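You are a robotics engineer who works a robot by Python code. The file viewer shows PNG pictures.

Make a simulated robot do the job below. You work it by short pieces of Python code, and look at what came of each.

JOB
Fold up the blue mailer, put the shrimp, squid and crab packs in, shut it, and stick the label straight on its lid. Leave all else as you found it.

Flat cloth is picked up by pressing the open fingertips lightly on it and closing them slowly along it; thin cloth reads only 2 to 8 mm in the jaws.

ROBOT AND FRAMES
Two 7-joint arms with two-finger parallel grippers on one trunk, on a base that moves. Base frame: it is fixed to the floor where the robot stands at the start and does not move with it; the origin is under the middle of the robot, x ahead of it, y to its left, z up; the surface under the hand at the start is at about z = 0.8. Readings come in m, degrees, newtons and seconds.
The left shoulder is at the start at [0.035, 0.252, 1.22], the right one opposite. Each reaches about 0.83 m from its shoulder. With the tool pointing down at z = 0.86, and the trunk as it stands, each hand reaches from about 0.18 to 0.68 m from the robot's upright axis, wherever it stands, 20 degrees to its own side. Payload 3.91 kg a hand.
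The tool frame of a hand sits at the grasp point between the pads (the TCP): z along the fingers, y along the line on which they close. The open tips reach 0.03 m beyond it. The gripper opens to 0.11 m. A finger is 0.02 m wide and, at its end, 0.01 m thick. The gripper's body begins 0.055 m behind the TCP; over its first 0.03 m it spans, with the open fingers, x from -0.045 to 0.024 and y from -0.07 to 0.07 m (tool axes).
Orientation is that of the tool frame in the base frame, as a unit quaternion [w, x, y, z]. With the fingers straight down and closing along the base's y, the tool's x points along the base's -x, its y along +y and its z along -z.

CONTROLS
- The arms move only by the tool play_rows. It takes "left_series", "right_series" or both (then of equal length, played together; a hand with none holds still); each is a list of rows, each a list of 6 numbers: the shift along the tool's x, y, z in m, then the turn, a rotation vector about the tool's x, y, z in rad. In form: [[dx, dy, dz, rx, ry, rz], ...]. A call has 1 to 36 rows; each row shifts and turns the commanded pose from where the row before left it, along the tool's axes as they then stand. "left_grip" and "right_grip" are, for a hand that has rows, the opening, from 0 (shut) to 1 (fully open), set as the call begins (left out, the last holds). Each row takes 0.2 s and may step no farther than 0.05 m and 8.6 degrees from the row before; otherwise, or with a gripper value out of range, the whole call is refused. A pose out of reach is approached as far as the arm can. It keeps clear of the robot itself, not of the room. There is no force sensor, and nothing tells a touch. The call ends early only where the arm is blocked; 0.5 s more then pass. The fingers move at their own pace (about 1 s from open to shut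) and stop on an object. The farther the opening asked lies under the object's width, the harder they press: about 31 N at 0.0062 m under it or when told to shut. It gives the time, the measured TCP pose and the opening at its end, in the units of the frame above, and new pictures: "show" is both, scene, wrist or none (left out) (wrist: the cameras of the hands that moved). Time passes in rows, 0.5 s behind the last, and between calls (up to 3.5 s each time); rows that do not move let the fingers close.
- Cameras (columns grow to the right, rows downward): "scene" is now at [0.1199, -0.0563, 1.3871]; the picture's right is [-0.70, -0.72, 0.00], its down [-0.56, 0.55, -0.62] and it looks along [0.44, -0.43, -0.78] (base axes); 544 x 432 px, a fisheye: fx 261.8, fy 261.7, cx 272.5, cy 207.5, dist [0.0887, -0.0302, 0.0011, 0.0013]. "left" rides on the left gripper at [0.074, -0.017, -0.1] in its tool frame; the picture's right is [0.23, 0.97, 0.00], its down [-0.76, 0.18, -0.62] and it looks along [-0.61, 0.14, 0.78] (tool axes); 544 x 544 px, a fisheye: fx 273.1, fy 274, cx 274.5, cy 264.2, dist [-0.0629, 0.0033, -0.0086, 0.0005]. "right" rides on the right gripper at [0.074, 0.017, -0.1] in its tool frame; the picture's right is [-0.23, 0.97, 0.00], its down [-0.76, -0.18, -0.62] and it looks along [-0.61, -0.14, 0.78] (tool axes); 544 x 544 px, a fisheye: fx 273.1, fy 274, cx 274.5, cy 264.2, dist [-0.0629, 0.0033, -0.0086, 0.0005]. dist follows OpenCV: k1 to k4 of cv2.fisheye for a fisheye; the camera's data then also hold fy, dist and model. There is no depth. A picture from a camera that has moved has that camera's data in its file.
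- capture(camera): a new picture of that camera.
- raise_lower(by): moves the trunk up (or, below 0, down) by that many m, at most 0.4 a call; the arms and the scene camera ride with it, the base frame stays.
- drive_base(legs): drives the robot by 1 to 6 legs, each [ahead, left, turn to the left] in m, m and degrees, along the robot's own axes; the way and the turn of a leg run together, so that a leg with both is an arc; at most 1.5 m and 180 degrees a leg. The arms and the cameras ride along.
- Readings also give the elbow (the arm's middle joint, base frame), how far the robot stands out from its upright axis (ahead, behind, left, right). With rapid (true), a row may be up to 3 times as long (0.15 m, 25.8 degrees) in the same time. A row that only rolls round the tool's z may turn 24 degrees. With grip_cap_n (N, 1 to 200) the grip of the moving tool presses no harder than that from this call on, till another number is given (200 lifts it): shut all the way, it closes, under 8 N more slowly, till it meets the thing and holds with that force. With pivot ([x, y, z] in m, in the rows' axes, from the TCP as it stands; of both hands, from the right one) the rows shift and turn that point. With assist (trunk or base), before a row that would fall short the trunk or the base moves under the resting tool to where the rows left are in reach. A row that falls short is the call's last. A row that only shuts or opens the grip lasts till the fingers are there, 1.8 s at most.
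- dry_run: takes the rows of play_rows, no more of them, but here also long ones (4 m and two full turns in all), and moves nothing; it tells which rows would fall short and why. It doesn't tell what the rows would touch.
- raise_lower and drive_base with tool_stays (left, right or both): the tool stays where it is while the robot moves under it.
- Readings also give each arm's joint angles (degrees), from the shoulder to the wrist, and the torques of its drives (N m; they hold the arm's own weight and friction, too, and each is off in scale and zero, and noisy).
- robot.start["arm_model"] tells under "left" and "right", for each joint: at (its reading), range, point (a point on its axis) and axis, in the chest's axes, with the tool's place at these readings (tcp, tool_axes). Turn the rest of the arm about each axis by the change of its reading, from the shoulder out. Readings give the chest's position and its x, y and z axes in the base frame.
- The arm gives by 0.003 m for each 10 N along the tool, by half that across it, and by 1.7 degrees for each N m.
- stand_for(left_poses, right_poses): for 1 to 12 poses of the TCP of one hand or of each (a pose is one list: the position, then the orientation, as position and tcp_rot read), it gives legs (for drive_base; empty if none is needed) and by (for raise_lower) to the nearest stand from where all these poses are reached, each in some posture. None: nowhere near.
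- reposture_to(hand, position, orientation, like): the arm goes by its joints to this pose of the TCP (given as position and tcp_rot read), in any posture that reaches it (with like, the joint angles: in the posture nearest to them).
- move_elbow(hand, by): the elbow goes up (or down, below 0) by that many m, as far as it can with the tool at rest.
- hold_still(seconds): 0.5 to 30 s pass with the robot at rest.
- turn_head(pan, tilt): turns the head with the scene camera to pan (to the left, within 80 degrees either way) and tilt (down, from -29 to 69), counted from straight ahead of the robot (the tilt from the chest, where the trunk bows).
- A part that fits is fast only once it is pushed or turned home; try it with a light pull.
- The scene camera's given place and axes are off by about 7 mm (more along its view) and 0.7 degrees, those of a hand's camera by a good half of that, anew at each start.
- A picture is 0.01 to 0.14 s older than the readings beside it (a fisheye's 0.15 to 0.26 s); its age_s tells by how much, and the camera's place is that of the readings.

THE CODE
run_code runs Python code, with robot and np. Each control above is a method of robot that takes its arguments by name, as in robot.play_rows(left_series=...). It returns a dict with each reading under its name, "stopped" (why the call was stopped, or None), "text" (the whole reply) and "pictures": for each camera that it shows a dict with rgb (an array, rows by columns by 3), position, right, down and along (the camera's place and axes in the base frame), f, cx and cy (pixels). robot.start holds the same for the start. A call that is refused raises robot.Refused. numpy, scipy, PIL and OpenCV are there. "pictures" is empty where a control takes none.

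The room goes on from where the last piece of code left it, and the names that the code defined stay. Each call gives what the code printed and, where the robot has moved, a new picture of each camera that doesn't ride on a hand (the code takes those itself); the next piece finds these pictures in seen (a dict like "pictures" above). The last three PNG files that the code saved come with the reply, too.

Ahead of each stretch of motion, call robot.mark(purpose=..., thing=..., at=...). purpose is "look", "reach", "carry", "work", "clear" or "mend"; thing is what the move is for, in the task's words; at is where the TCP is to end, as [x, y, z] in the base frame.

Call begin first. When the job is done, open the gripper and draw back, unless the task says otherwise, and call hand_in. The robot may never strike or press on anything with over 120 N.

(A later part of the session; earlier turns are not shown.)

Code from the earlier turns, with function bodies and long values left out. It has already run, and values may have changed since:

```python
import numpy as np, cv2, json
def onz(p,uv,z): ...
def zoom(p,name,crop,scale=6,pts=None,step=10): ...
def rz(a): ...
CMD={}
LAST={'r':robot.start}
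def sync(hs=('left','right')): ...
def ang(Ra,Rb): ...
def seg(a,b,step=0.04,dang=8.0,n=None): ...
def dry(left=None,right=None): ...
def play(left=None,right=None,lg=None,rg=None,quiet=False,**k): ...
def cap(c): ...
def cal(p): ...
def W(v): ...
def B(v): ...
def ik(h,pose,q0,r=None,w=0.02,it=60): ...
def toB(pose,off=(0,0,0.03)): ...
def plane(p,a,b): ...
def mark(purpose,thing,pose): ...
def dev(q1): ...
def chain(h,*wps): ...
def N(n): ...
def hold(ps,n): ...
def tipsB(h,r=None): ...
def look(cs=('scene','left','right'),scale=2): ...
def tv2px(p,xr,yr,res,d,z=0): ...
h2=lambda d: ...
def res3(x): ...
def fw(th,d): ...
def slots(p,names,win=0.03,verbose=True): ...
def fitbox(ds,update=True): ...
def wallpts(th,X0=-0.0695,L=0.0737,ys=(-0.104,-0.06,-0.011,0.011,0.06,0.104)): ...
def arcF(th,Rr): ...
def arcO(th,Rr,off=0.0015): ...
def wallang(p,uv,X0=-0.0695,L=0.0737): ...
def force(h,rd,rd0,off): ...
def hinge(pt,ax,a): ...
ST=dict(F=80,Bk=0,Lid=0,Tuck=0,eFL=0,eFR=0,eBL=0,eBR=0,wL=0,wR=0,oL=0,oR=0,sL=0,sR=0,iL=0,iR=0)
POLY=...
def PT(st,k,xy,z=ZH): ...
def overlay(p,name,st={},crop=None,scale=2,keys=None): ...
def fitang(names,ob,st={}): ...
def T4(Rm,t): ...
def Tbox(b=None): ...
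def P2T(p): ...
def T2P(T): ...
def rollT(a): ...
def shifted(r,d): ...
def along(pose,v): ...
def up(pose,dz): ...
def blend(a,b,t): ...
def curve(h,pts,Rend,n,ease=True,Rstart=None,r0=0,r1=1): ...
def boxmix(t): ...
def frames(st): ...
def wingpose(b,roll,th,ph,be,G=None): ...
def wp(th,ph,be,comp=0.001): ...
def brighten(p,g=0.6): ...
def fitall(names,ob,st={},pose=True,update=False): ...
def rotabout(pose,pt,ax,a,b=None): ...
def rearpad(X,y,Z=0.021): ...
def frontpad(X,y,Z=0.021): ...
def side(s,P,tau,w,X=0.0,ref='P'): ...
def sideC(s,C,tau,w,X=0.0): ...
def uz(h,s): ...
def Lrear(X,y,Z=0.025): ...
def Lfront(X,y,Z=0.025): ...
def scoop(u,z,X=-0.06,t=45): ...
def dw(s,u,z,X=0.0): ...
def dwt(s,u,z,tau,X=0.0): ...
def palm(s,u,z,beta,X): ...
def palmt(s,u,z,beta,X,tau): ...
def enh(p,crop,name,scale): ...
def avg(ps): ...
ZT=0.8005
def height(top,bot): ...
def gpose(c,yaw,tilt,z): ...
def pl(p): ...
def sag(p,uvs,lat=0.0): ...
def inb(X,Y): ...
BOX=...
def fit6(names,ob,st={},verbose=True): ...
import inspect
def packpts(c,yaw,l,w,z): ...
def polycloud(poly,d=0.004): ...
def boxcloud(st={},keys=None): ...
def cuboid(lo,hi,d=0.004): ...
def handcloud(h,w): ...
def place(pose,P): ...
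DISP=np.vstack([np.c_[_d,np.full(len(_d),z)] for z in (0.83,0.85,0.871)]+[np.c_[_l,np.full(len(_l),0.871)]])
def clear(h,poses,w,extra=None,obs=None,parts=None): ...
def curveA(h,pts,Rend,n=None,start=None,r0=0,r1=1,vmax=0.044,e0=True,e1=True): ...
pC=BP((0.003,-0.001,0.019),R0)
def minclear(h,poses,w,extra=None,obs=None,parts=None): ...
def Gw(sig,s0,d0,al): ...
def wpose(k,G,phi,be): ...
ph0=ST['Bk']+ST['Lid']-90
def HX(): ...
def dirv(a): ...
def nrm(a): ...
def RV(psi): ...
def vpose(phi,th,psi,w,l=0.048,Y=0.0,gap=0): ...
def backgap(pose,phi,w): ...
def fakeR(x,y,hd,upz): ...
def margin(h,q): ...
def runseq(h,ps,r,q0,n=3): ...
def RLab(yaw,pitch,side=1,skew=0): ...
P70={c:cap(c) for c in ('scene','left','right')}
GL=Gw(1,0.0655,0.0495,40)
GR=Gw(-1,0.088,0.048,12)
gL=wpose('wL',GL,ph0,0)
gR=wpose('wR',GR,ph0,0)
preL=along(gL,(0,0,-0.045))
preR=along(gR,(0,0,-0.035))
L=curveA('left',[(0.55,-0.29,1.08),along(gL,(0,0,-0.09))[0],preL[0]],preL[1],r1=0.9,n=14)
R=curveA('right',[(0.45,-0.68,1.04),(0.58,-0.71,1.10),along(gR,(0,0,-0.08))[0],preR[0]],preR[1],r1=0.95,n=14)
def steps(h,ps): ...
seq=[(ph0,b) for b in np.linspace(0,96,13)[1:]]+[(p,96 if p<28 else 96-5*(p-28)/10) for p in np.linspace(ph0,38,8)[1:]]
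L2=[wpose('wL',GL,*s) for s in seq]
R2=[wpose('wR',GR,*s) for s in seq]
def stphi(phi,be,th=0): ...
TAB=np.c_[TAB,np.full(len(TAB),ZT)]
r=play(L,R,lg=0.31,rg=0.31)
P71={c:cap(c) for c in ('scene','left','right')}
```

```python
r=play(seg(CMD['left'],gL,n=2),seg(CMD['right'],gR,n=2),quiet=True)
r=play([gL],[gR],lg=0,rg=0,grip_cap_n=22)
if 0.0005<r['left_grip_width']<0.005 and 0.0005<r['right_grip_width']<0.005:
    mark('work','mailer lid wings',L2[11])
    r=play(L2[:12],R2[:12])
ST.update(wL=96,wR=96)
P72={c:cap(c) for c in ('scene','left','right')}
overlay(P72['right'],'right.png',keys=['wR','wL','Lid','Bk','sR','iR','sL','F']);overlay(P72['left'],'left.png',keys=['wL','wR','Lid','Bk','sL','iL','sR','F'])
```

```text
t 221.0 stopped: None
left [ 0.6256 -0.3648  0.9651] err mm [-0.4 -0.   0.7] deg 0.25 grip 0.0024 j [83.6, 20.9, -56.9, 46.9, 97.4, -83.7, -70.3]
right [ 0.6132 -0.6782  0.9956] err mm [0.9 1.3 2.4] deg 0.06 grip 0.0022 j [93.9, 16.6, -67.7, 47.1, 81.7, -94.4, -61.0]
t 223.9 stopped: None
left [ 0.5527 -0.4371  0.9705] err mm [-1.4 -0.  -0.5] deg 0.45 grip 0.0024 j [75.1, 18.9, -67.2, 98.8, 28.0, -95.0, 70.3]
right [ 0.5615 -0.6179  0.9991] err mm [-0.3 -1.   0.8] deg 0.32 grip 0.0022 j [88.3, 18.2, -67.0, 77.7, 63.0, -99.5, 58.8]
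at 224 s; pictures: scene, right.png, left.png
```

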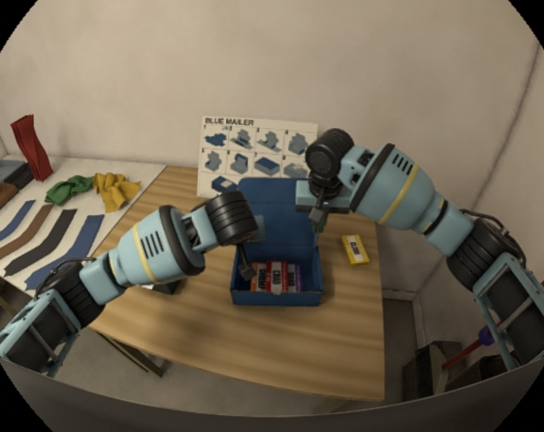

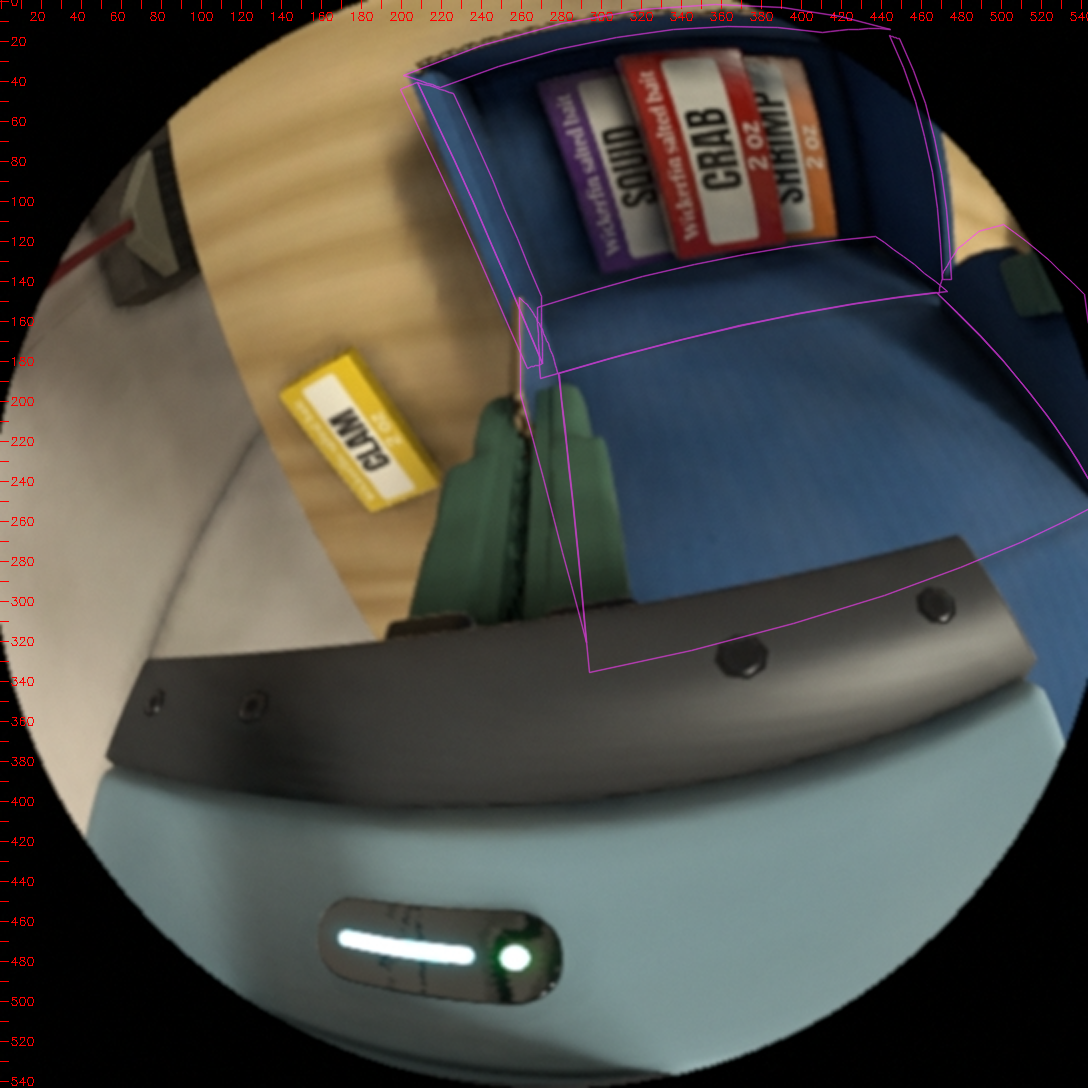

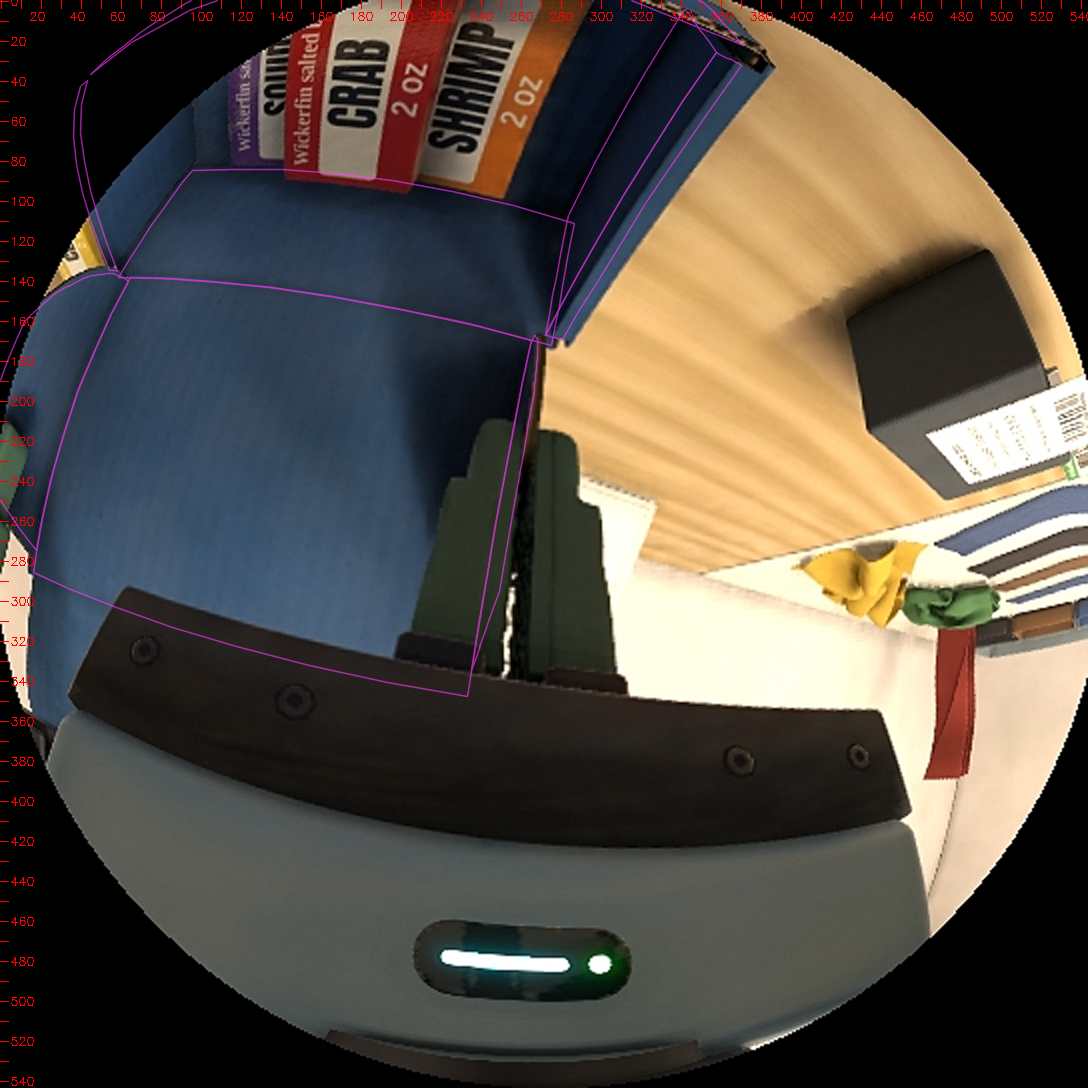

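```python
overlay(P72['scene'],'scene.png',crop=(220,170,340,320),scale=7,keys=['F','sL','sR','Bk','Lid','Tuck','wR'])
zoom(brighten(P72['left']) if False else P72['left'],'left.png',(240,0,420,200),5)
zoom(P72['right'],'right.png',(180,10,330,230),5)
print({k:POLY[k] for k in ('F','sL','sR','oL','iL')});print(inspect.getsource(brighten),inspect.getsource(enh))
```

```text
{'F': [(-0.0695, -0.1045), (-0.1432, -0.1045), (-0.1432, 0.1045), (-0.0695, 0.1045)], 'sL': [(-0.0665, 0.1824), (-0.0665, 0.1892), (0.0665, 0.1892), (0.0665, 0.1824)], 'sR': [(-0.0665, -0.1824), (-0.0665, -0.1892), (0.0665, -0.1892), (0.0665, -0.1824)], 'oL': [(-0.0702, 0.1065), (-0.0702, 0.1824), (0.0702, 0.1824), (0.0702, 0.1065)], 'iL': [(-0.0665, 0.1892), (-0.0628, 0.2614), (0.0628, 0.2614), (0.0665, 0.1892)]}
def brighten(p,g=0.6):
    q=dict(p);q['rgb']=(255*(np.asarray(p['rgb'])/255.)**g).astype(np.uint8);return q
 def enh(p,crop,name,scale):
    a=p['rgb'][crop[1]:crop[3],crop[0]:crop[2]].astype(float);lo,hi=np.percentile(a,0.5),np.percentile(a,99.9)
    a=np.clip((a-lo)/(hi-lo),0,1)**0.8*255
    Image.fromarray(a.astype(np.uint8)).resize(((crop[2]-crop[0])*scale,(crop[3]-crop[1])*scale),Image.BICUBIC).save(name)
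at 224 s; pictures: scene.png, left.png, right.png
```

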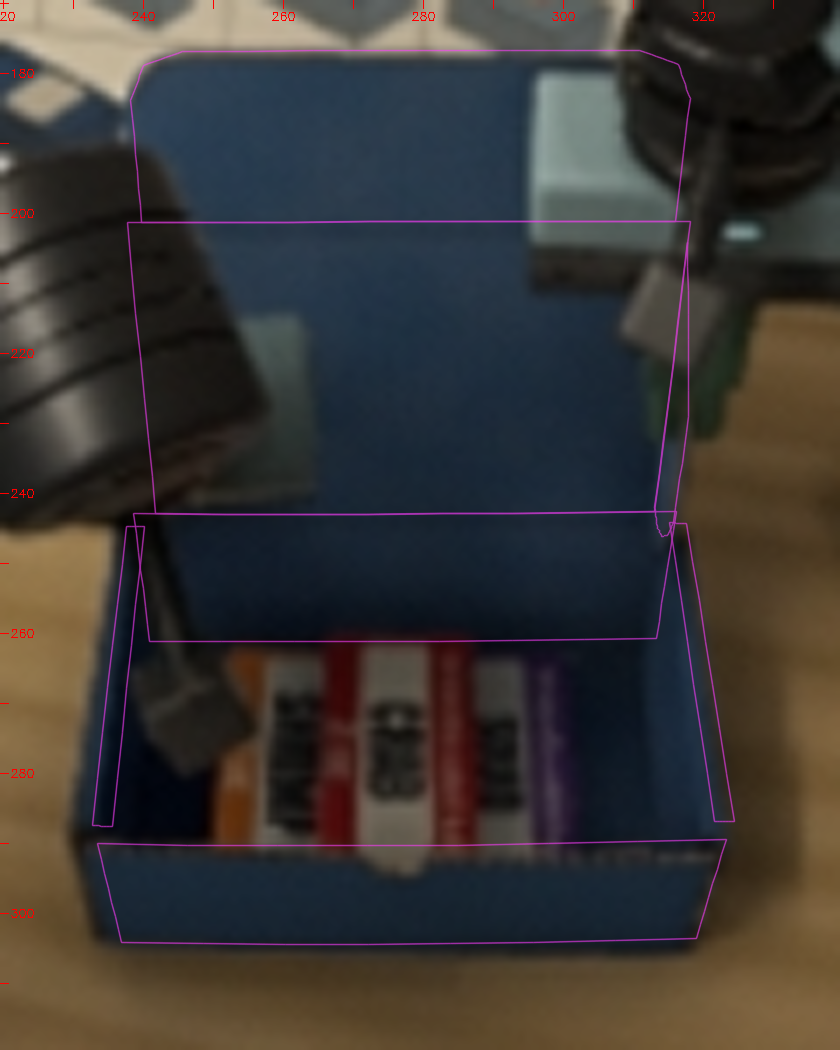

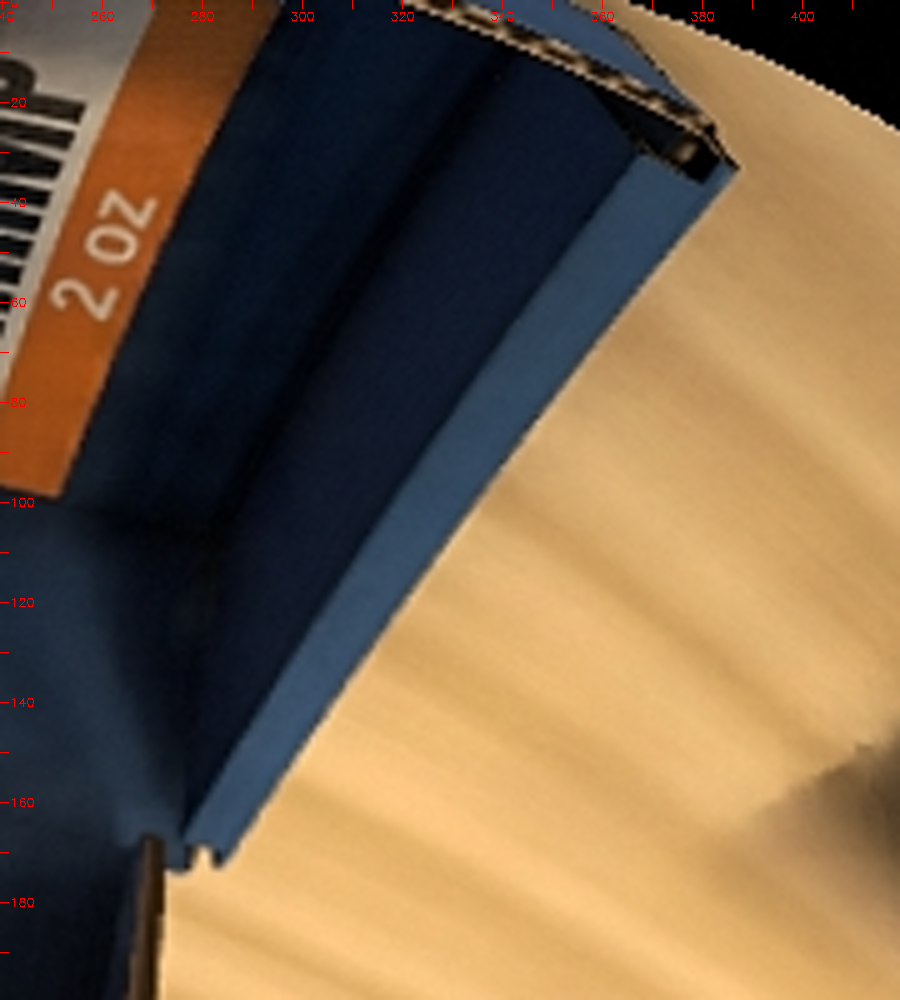

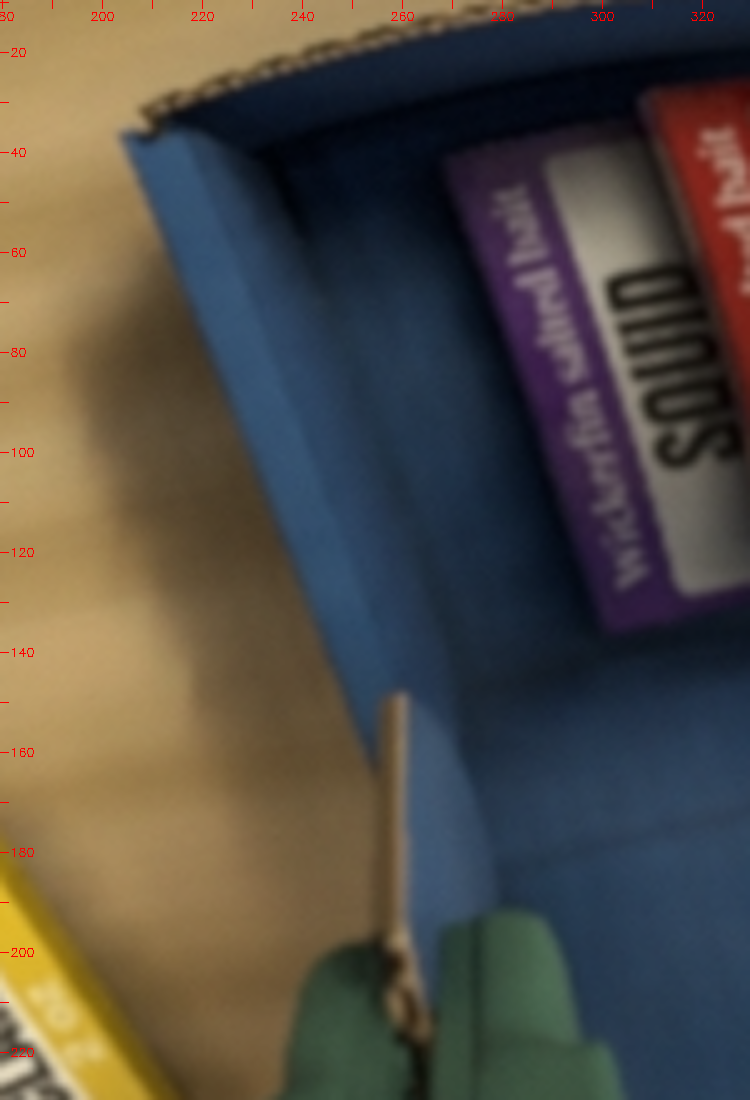

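```python
zt=BOX['o'][2]+0.0762
a=B(onz(cal(P72['left']),[(387,33),(367,30),(284,173),(276,167),(322,120),(312,110)],zt));print(a)
b=B(onz(cal(P72['right']),[(203.5,36),(217,37),(254,160),(228,100),(240,100)],zt));print(b)
a0=B(onz(cal(P71['left']),[(136,122.5),(275,151)],zt));print(a0)
b0=B(onz(cal(P71['right']),[(407,139),(283,161)],zt));print(b0)
print(tipsB('left'),tipsB('right'))
```

```text
[[-0.0716  0.1126  0.0762]
 [-0.0671  0.1041  0.0762]
 [ 0.0678  0.1099  0.0762]
 [ 0.0632  0.102   0.0762]
 [ 0.0034  0.1121  0.0762]
 [-0.0014  0.1035  0.0762]]
[[-0.0719 -0.102   0.0762]
 [-0.0661 -0.0937  0.0762]
 [ 0.0426 -0.1063  0.0762]
 [-0.0126 -0.1058  0.0762]
 [-0.009  -0.0977  0.0762]]
[[-0.067   0.1088  0.0762]
 [ 0.076   0.1099  0.0762]]
[[-0.0695 -0.108   0.0762]
 [ 0.065  -0.1081  0.0762]]
[[0.0302 0.0897 0.1427]
 [0.0299 0.0921 0.1427]] [[ 0.0347 -0.0932  0.1661]
 [ 0.0349 -0.091   0.1661]]
at 224 s; pictures: none, as the robot has not moved
```

```python
BOX['o']=W((-0.003,0.003,0));BOX['yaw']+=-1.5
print(BOX,tipsB('left'),tipsB('right'))
H0=HX();print(H0)
sL,sR=CMD['left'],CMD['right']
def swing(p,dphi,dy=0):
    q=rotabout(p,H0,(0,-1,0),dphi);return (q[0]+rz(BOX['yaw'])@np.array([0,dy,0]),q[1])
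ds=np.linspace(0,43.5,9)[1:]
L=[swing(sL,d_,0.003*np.clip((d_-28)/15.5,0,1)) for d_ in ds];R=[swing(sR,d_,0) for d_ in ds]
print(toB(L[-1])[0],toB(R[-1])[0],toB(L2[-1])[0])
d=dry(L,R)
mark('work','mailer lid',L[-1])
r=play(L,R)
ST.update(Lid=90+38-ST['Bk'],wL=93,wR=93)
P73={c:cap(c) for c in ('scene','left','right')}
overlay(P73['right'],'right.png',keys=['wR','wL','Lid','Bk','sR','iR','sL','F']);overlay(P73['left'],'left.png',keys=['wL','wR','Lid','Bk','sL','iL','sR','F']);overlay(P73['scene'],'scene.png',crop=(200,170,360,330),scale=6,keys=['F','sL','sR','Bk','Lid','Tuck','wR'])
```

```text
{'o': array([ 0.5322, -0.5218,  0.8032]), 'yaw': -4.5} [[0.0309 0.0876 0.1427]
 [0.0306 0.0899 0.1427]] [[ 0.0402 -0.0952  0.1661]
 [ 0.0403 -0.093   0.1661]]
[0.074  0.     0.0732]
[-0.0046  0.0917  0.0949] [-0.0138 -0.093   0.1169] [-0.0047  0.092   0.0943]
every row is in reach
t 226.0 stopped: None
left [ 0.5047 -0.4296  0.9052] err mm [-0.8  0.6  0.7] deg 0.4 grip 0.0024 j [60.3, 24.6, -88.2, 105.0, -32.6, -84.5, 99.2]
right [ 0.489  -0.6105  0.9408] err mm [0.7 0.6 1.4] deg 0.2 grip 0.0022 j [74.2, 31.3, -84.1, 116.7, 11.3, -88.3, 89.6]
at 226 s; pictures: scene, right.png, left.png, scene.png
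```

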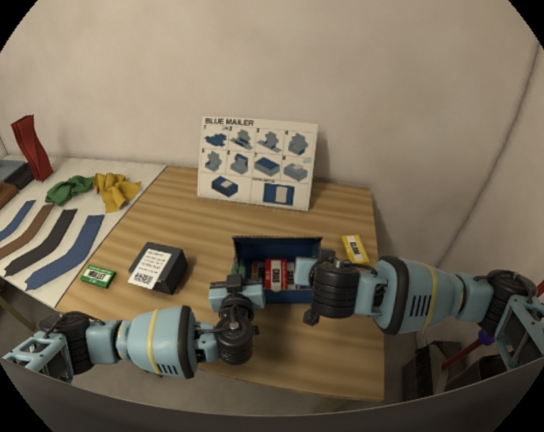

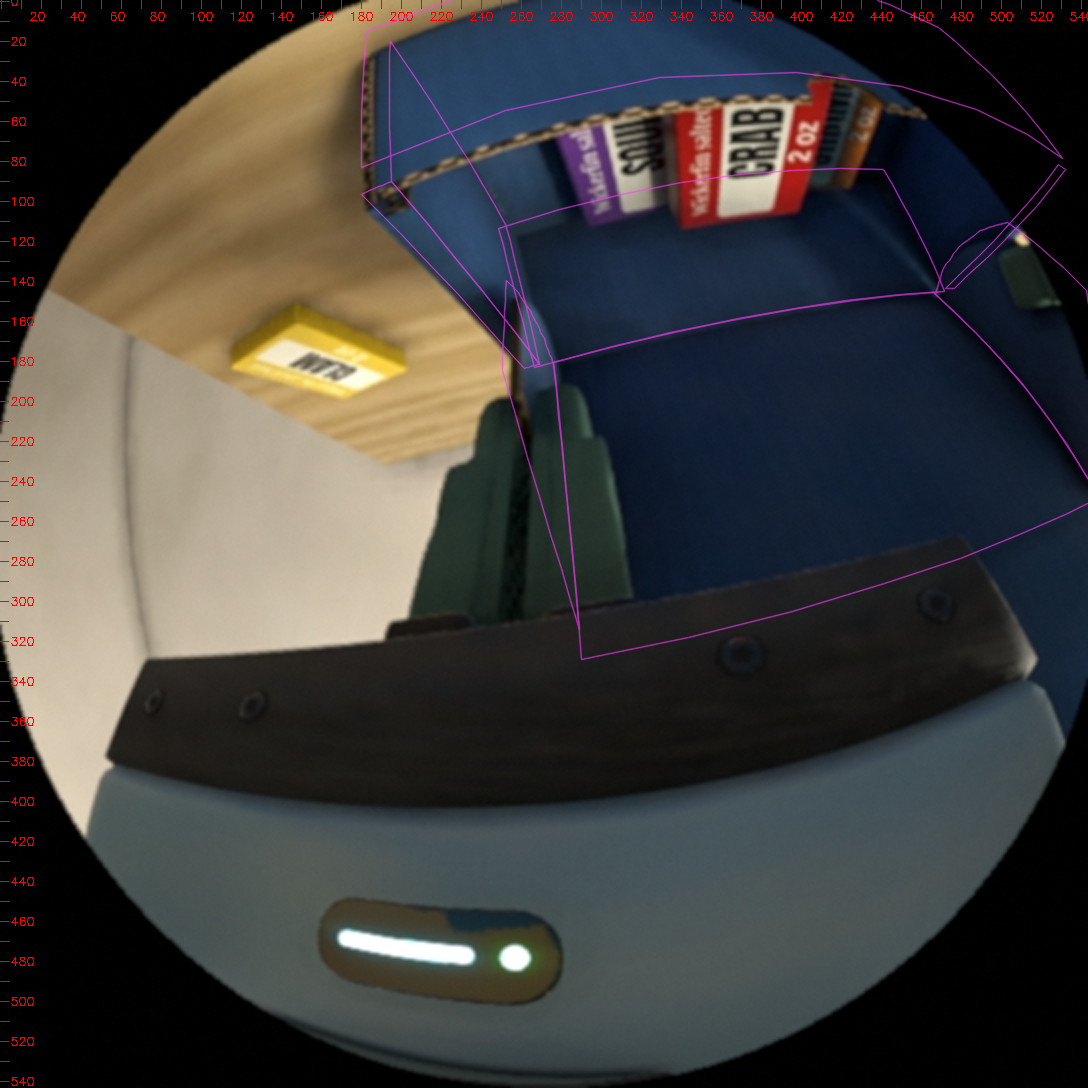

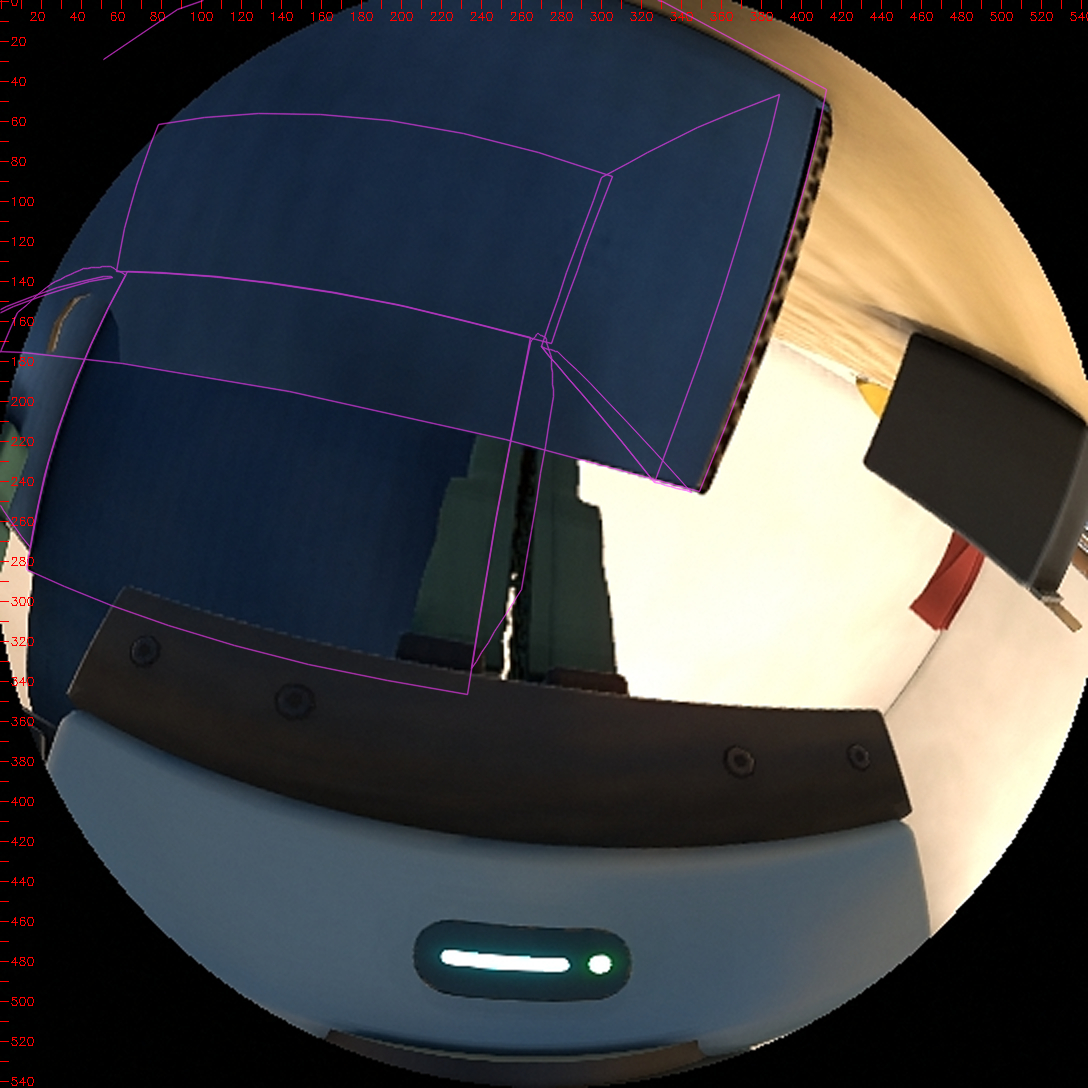

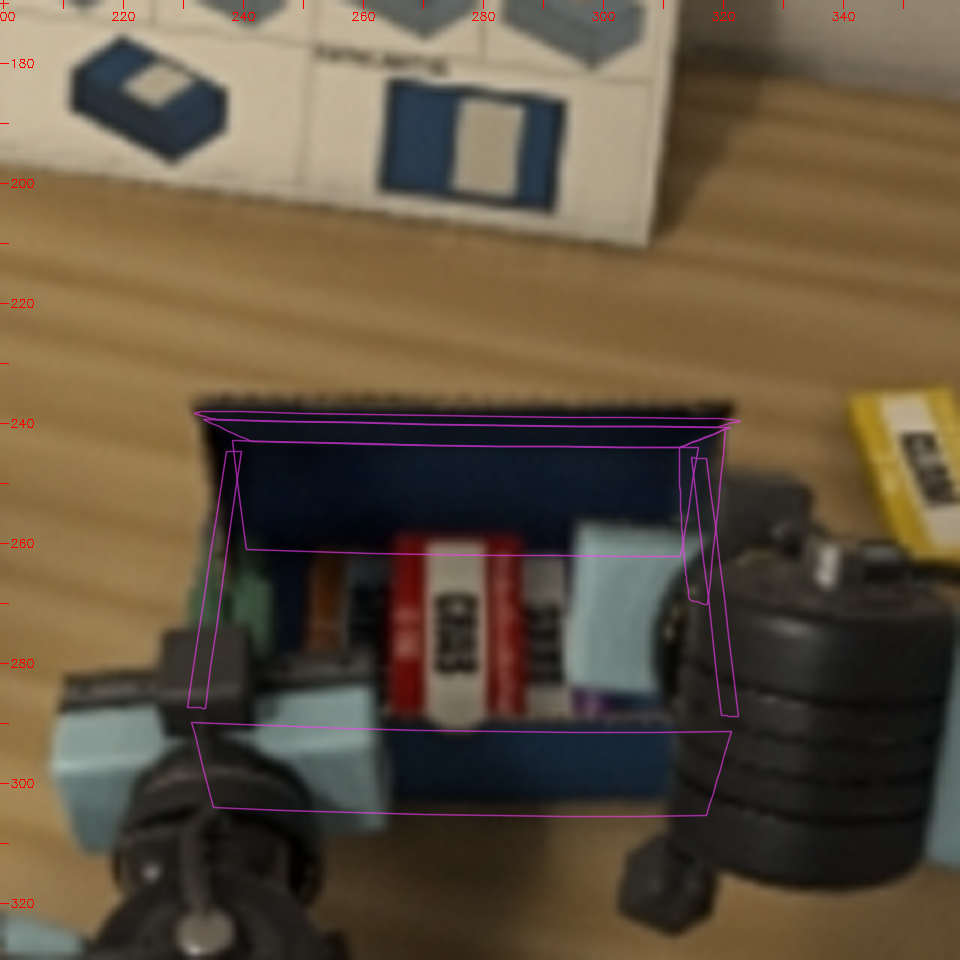

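```python
zoom(brighten(P73['right'],0.7),'right.png',(165,10,335,230),5)
zoom(brighten(P73['right'],0.55),'right2.png',(400,20,544,200),6)
zoom(brighten(P73['scene'],0.6),'scene.png',(220,225,335,312),9)
```

```text
at 226 s; pictures: right.png, right2.png, scene.png
```

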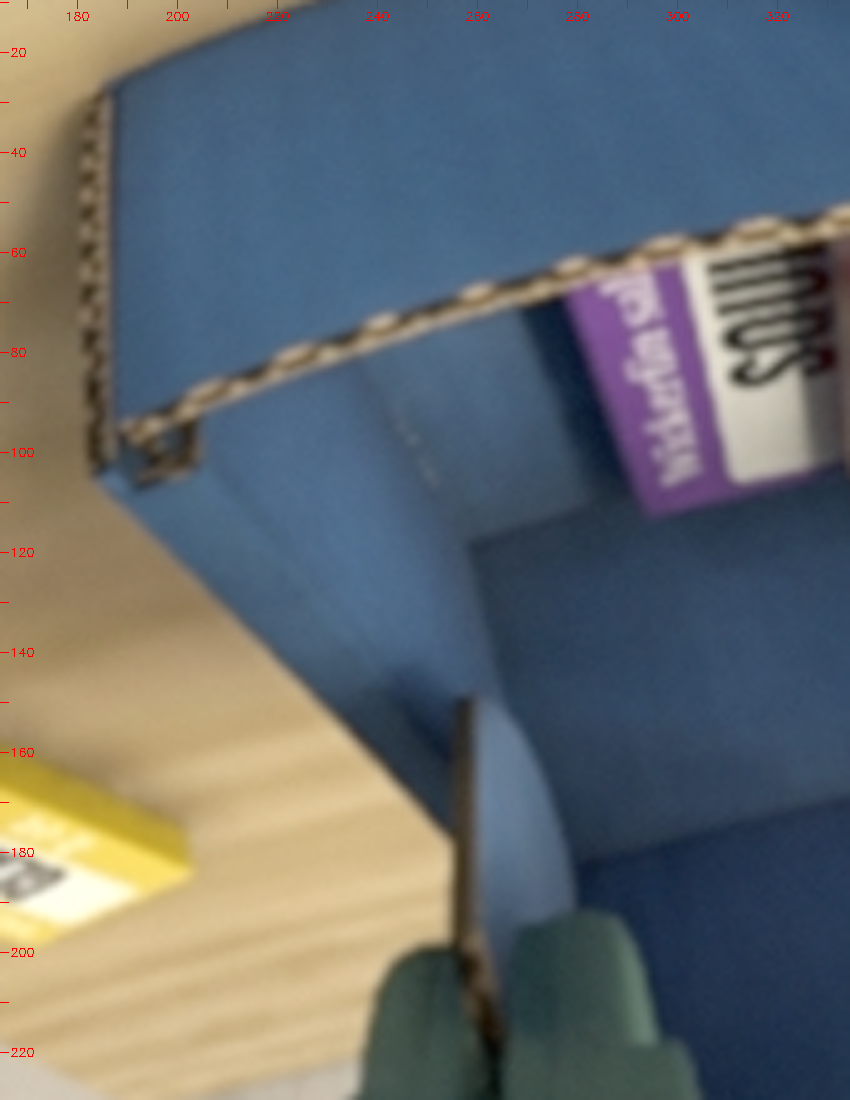

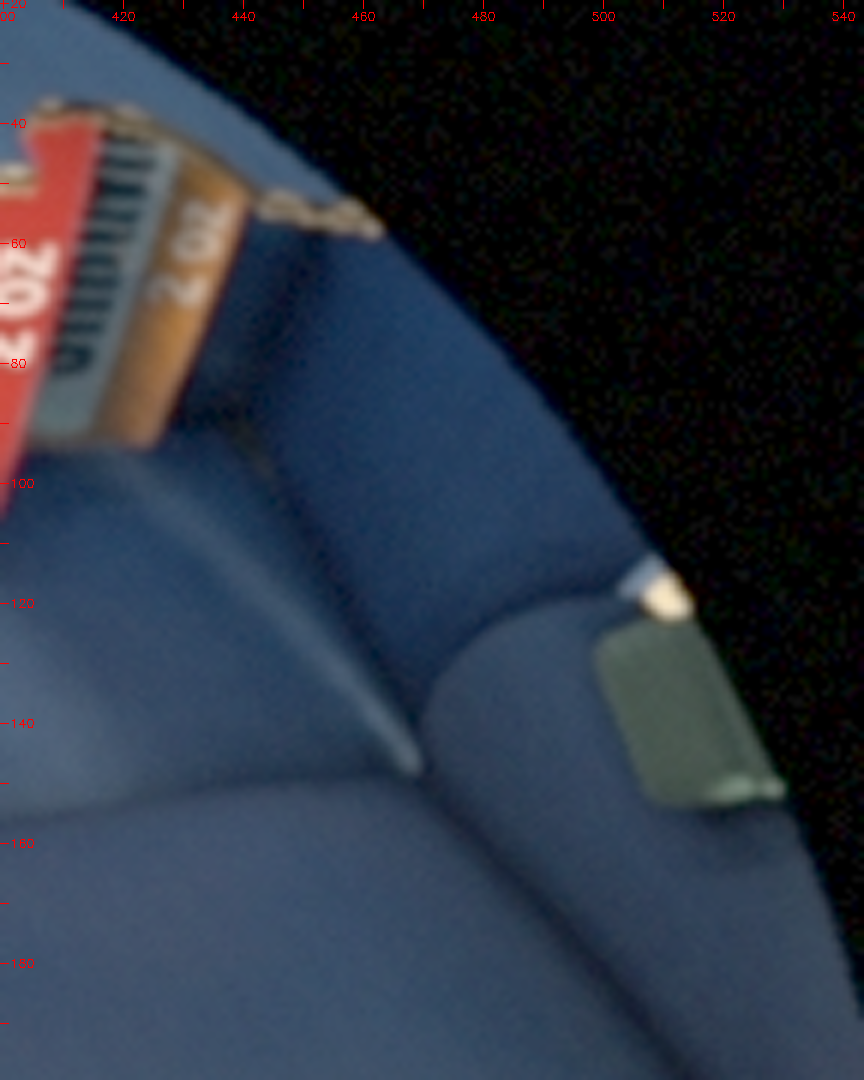

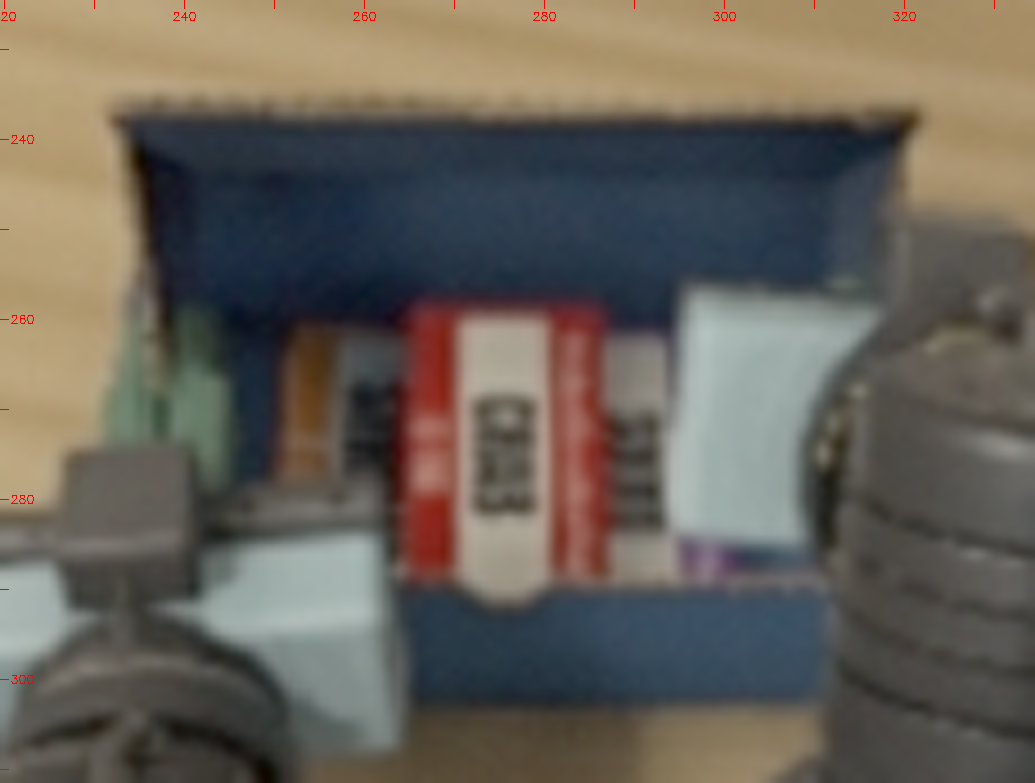

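```python
ob=[(P73['right'],'F',(-0.1432,-0.1045),(189,96)),(P73['right'],'F',(-0.0695,-0.1045),(188,26)),(P73['right'],'Lid',(0.144,-0.096),(278,183)),(P73['right'],'Lid',(0.144,0.096),(470,148)),
    (P73['right'],'base',(0.068,-0.0984),(259,118)),(P73['right'],'base',(0.068,0.0984),(438,89)),
    (P73['left'],'F',(-0.1432,0.1045),(347,245)),(P73['left'],'F',(-0.0695,0.1045),(408,51)),
    (P73['scene'],'Tuck',(0.328,0.091),(232,237.5)),(P73['scene'],'Tuck',(0.328,-0.091),(322,237.5)),(P73['scene'],'F',(-0.1432,0),(275.5,289))]
x=fitall(['Bk','Lid','F'],ob,st={'Tuck':0},update=True);ST['Tuck']=0
print(BOX,ST['Bk']+ST['Lid']-90,HX())
T=frames(ST)
for h,k in (('left','wL'),('right','wR')):
    t=tipsB(h).mean(0);v=t-HX();ph=ST['Bk']+ST['Lid']-90;print(h,t,'s',v@dirv(ph),'d',-v@nrm(ph))
overlay(P73['right'],'right.png',keys=['wR','wL','Lid','Bk','sR','iR','sL','F']);overlay(P73['scene'],'scene.png',crop=(200,200,360,330),scale=6,keys=['F','sL','sR','Bk','Lid','Tuck'])
```

```text
dx,dy mm, yaw [7.7 2.1 1.4] {'Bk': 90.0, 'Lid': 38.2, 'F': 86.2} res [ 0.2 -1.5  0.8 -0.9  1.5 -0.6 -0.7 -0.9  0.8 -1.3  0.3 -1.2 -0.2 -1.6
 -1.  -1.5 -0.6  0.1  0.1 -0.1  0.8  0.3]
{'o': array([ 0.54  , -0.5204,  0.8032]), 'yaw': np.float64(-3.127113947193058)} 38.21594052656556 [0.0695 0.     0.0733]
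left [-0.011   0.0906  0.0955] s 0.06724210705828149 d 0.049463612659906564
right [-0.0231 -0.0938  0.1182] s 0.09259923352842143 d 0.0449632478632304
at 226 s; pictures: right.png, scene.png
```

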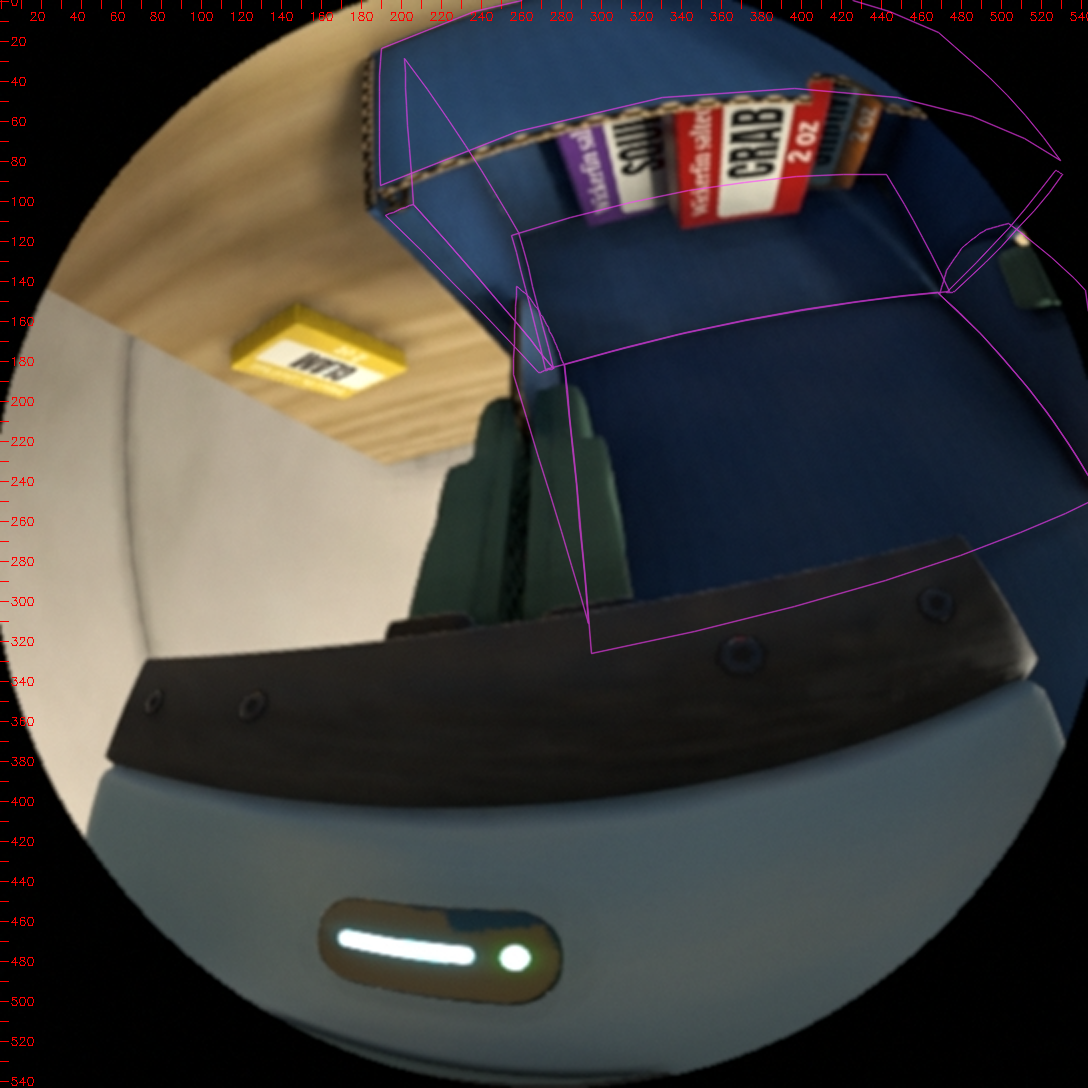

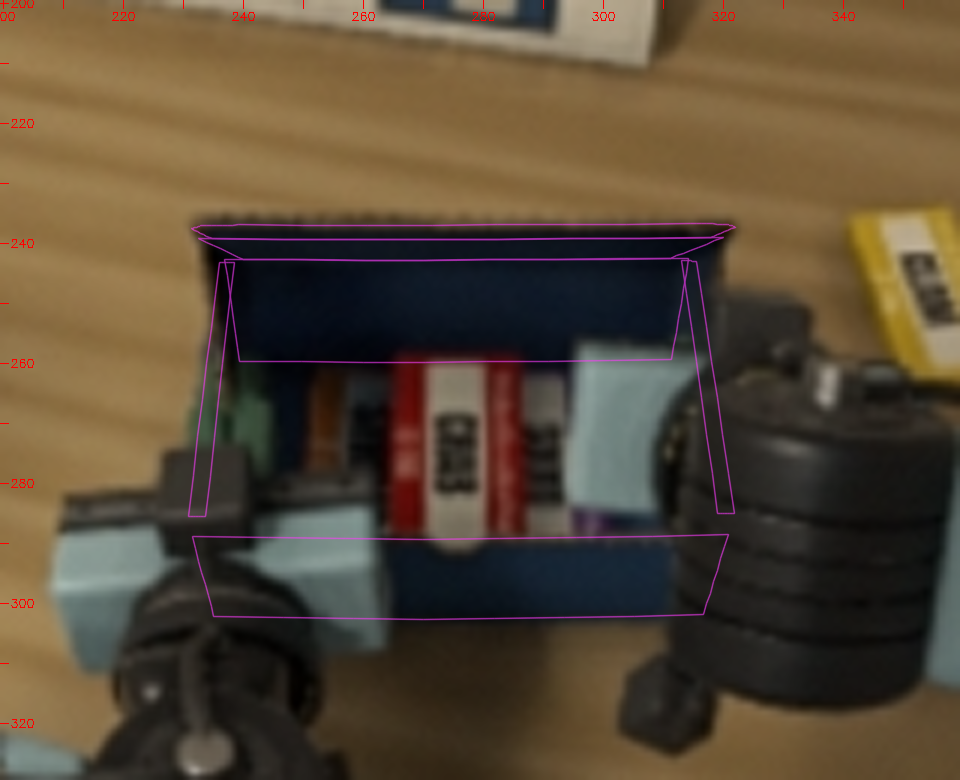

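```python
BOX['yaw']=-3.6;BOX['o']=W((-0.0005,-0.001,0));ST['F']=87
PH=38.0;ST['Lid']=90+PH-ST['Bk'];WV=0.063
v0=vpose(PH,0,3,WV,gap=0.014)
c0=CMD['right']
ctrl=[along(c0,(0,0,-0.09))[0],W((-0.125,-0.11,0.28)),W((-0.03,-0.02,0.33)),v0[0]+np.array([0,0,0.03]),v0[0]]
R=curveA('right',ctrl,v0[1],r0=0.12,r1=0.92,n=16)
def lefthand(): return np.vstack([place(CMD['left'],v) for v in handcloud('left',0.003).values()])
o={**boxcloud(keys=['F','Lid','Tuck','wR','sR']),'L':lefthand()}
print(steps('right',R));print(minclear('right',R,WV,obs=o))
q=LAST['r']['right_joint angles']
for p in R: q,e,el=ik('right',p,q);print(margin('right',q),end=' ')
ths=[4,12,22,33,45,57,69,80,90,99,106,112]
Rv=[vpose(PH,t,3,WV) for t in ths]
print([backgap(p,PH,WV)[0] for p in Rv]);print(minclear('right',Rv,WV,obs={'L':lefthand()}))
d=dry(None,R+Rv)
```

```text
(np.float64(0.019), np.float64(8.8))
[(19, 'body', 'Tuck'), (26, 'body', 'Tuck'), (40, 'body', 'Tuck'), (42, 'f+', 'Tuck'), (32, 'f-', 'Tuck'), (18, 'f-', 'Tuck'), (10, 'f-', 'Tuck'), (13, 'f-', 'Tuck'), (24, 'f-', 'Tuck'), (25, 'f+', 'Tuck'), (24, 'f+', 'Tuck'), (23, 'f+', 'Tuck'), (20, 'f+', 'Tuck'), (19, 'f+', 'Tuck'), (17, 'f+', 'Tuck'), (12, 'f+', 'Tuck')]
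(24, 6) (21, 6) (18, 4) (16, 4) (15, 4) (16, 4) (18, 4) (23, 4) (29, 4) (33, 6) (32, 6) (30, 6) (28, 6) (25, 6) (26, 6) (27, 6) [np.float64(53.3), np.float64(45.7), np.float64(37.6), np.float64(29.3), np.float64(21.4), np.float64(10.7), np.float64(5.9), np.float64(3.2), np.float64(2.2), np.float64(2.6), np.float64(3.7), np.float64(5.2)]
[(80, 'f+', 'L'), (75, 'f+', 'L'), (67, 'f+', 'L'), (58, 'f+', 'L'), (48, 'f+', 'L'), (37, 'f+', 'L'), (29, 'f+', 'L'), (24, 'f+', 'L'), (23, 'f+', 'L'), (26, 'f+', 'L'), (28, 'f+', 'L'), (30, 'f+', 'L')]
every row is in reach
at 226 s; pictures: scene
```

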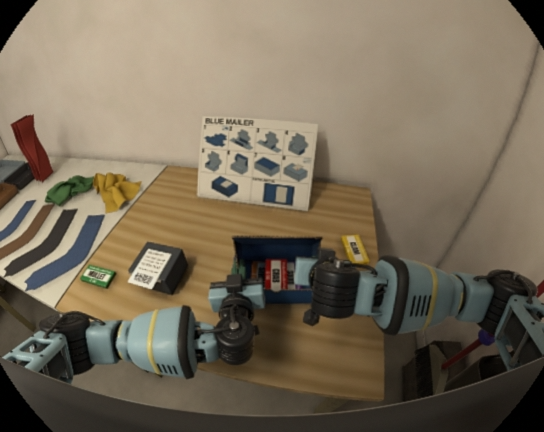

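```python
YV=-0.008
v0=vpose(PH,0,3,WV,gap=0.014,Y=YV)
ctrl=[along(c0,(0,0,-0.09))[0],W((-0.13,-0.12,0.30)),W((-0.035,-0.03,0.345)),v0[0]+np.array([0,0,0.03]),v0[0]]
R=curveA('right',ctrl,v0[1],r0=0.08,r1=0.95,n=16)
mc=minclear('right',R,WV,obs=o);print(steps('right',R),mc)
d=dry(None,R)
if 'every row' in d['text'] and steps('right',R)[1]<8.55 and min(m[0] for m in mc)>=12:
    mark('reach','mailer tuck flap',v0)
    r=play(None,[c0],rg=0.2,quiet=True)
    r=play(None,R,rg=WV/0.11)
    P74={c:cap(c) for c in ('scene','left','right')}
    overlay(P74['right'],'right.png',keys=['wR','Lid','Tuck','Bk','sR','oR','F']);overlay(P74['scene'],'scene.png',crop=(200,170,360,330),scale=6,keys=['F','sL','sR','Bk','Lid','Tuck','wR'])
```

```text
(np.float64(0.02), np.float64(8.1)) [(19, 'body', 'Tuck'), (27, 'body', 'Tuck'), (40, 'f-', 'wR'), (41, 'f-', 'Tuck'), (32, 'f-', 'Tuck'), (22, 'f-', 'Tuck'), (18, 'f-', 'Tuck'), (25, 'f-', 'Tuck'), (33, 'f-', 'Tuck'), (35, 'f+', 'Tuck'), (33, 'f+', 'Tuck'), (29, 'f+', 'Tuck'), (23, 'f+', 'Tuck'), (20, 'f+', 'Tuck'), (17, 'f+', 'Tuck'), (12, 'f+', 'Tuck')]
every row is in reach
t 230.2 stopped: None
left [ 0.5046 -0.4295  0.9051] err mm [-0.9  0.7  0.6] deg 0.51 grip 0.0024 j [60.4, 24.6, -88.1, 105.1, -32.6, -84.5, 99.0]
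right [ 0.548  -0.529   1.0597] err mm [1.  0.9 1.4] deg 0.32 grip 0.0632 j [103.5, 8.3, -80.5, 69.9, 81.8, -96.2, -29.0]
at 230 s; pictures: scene, right.png, scene.png
```

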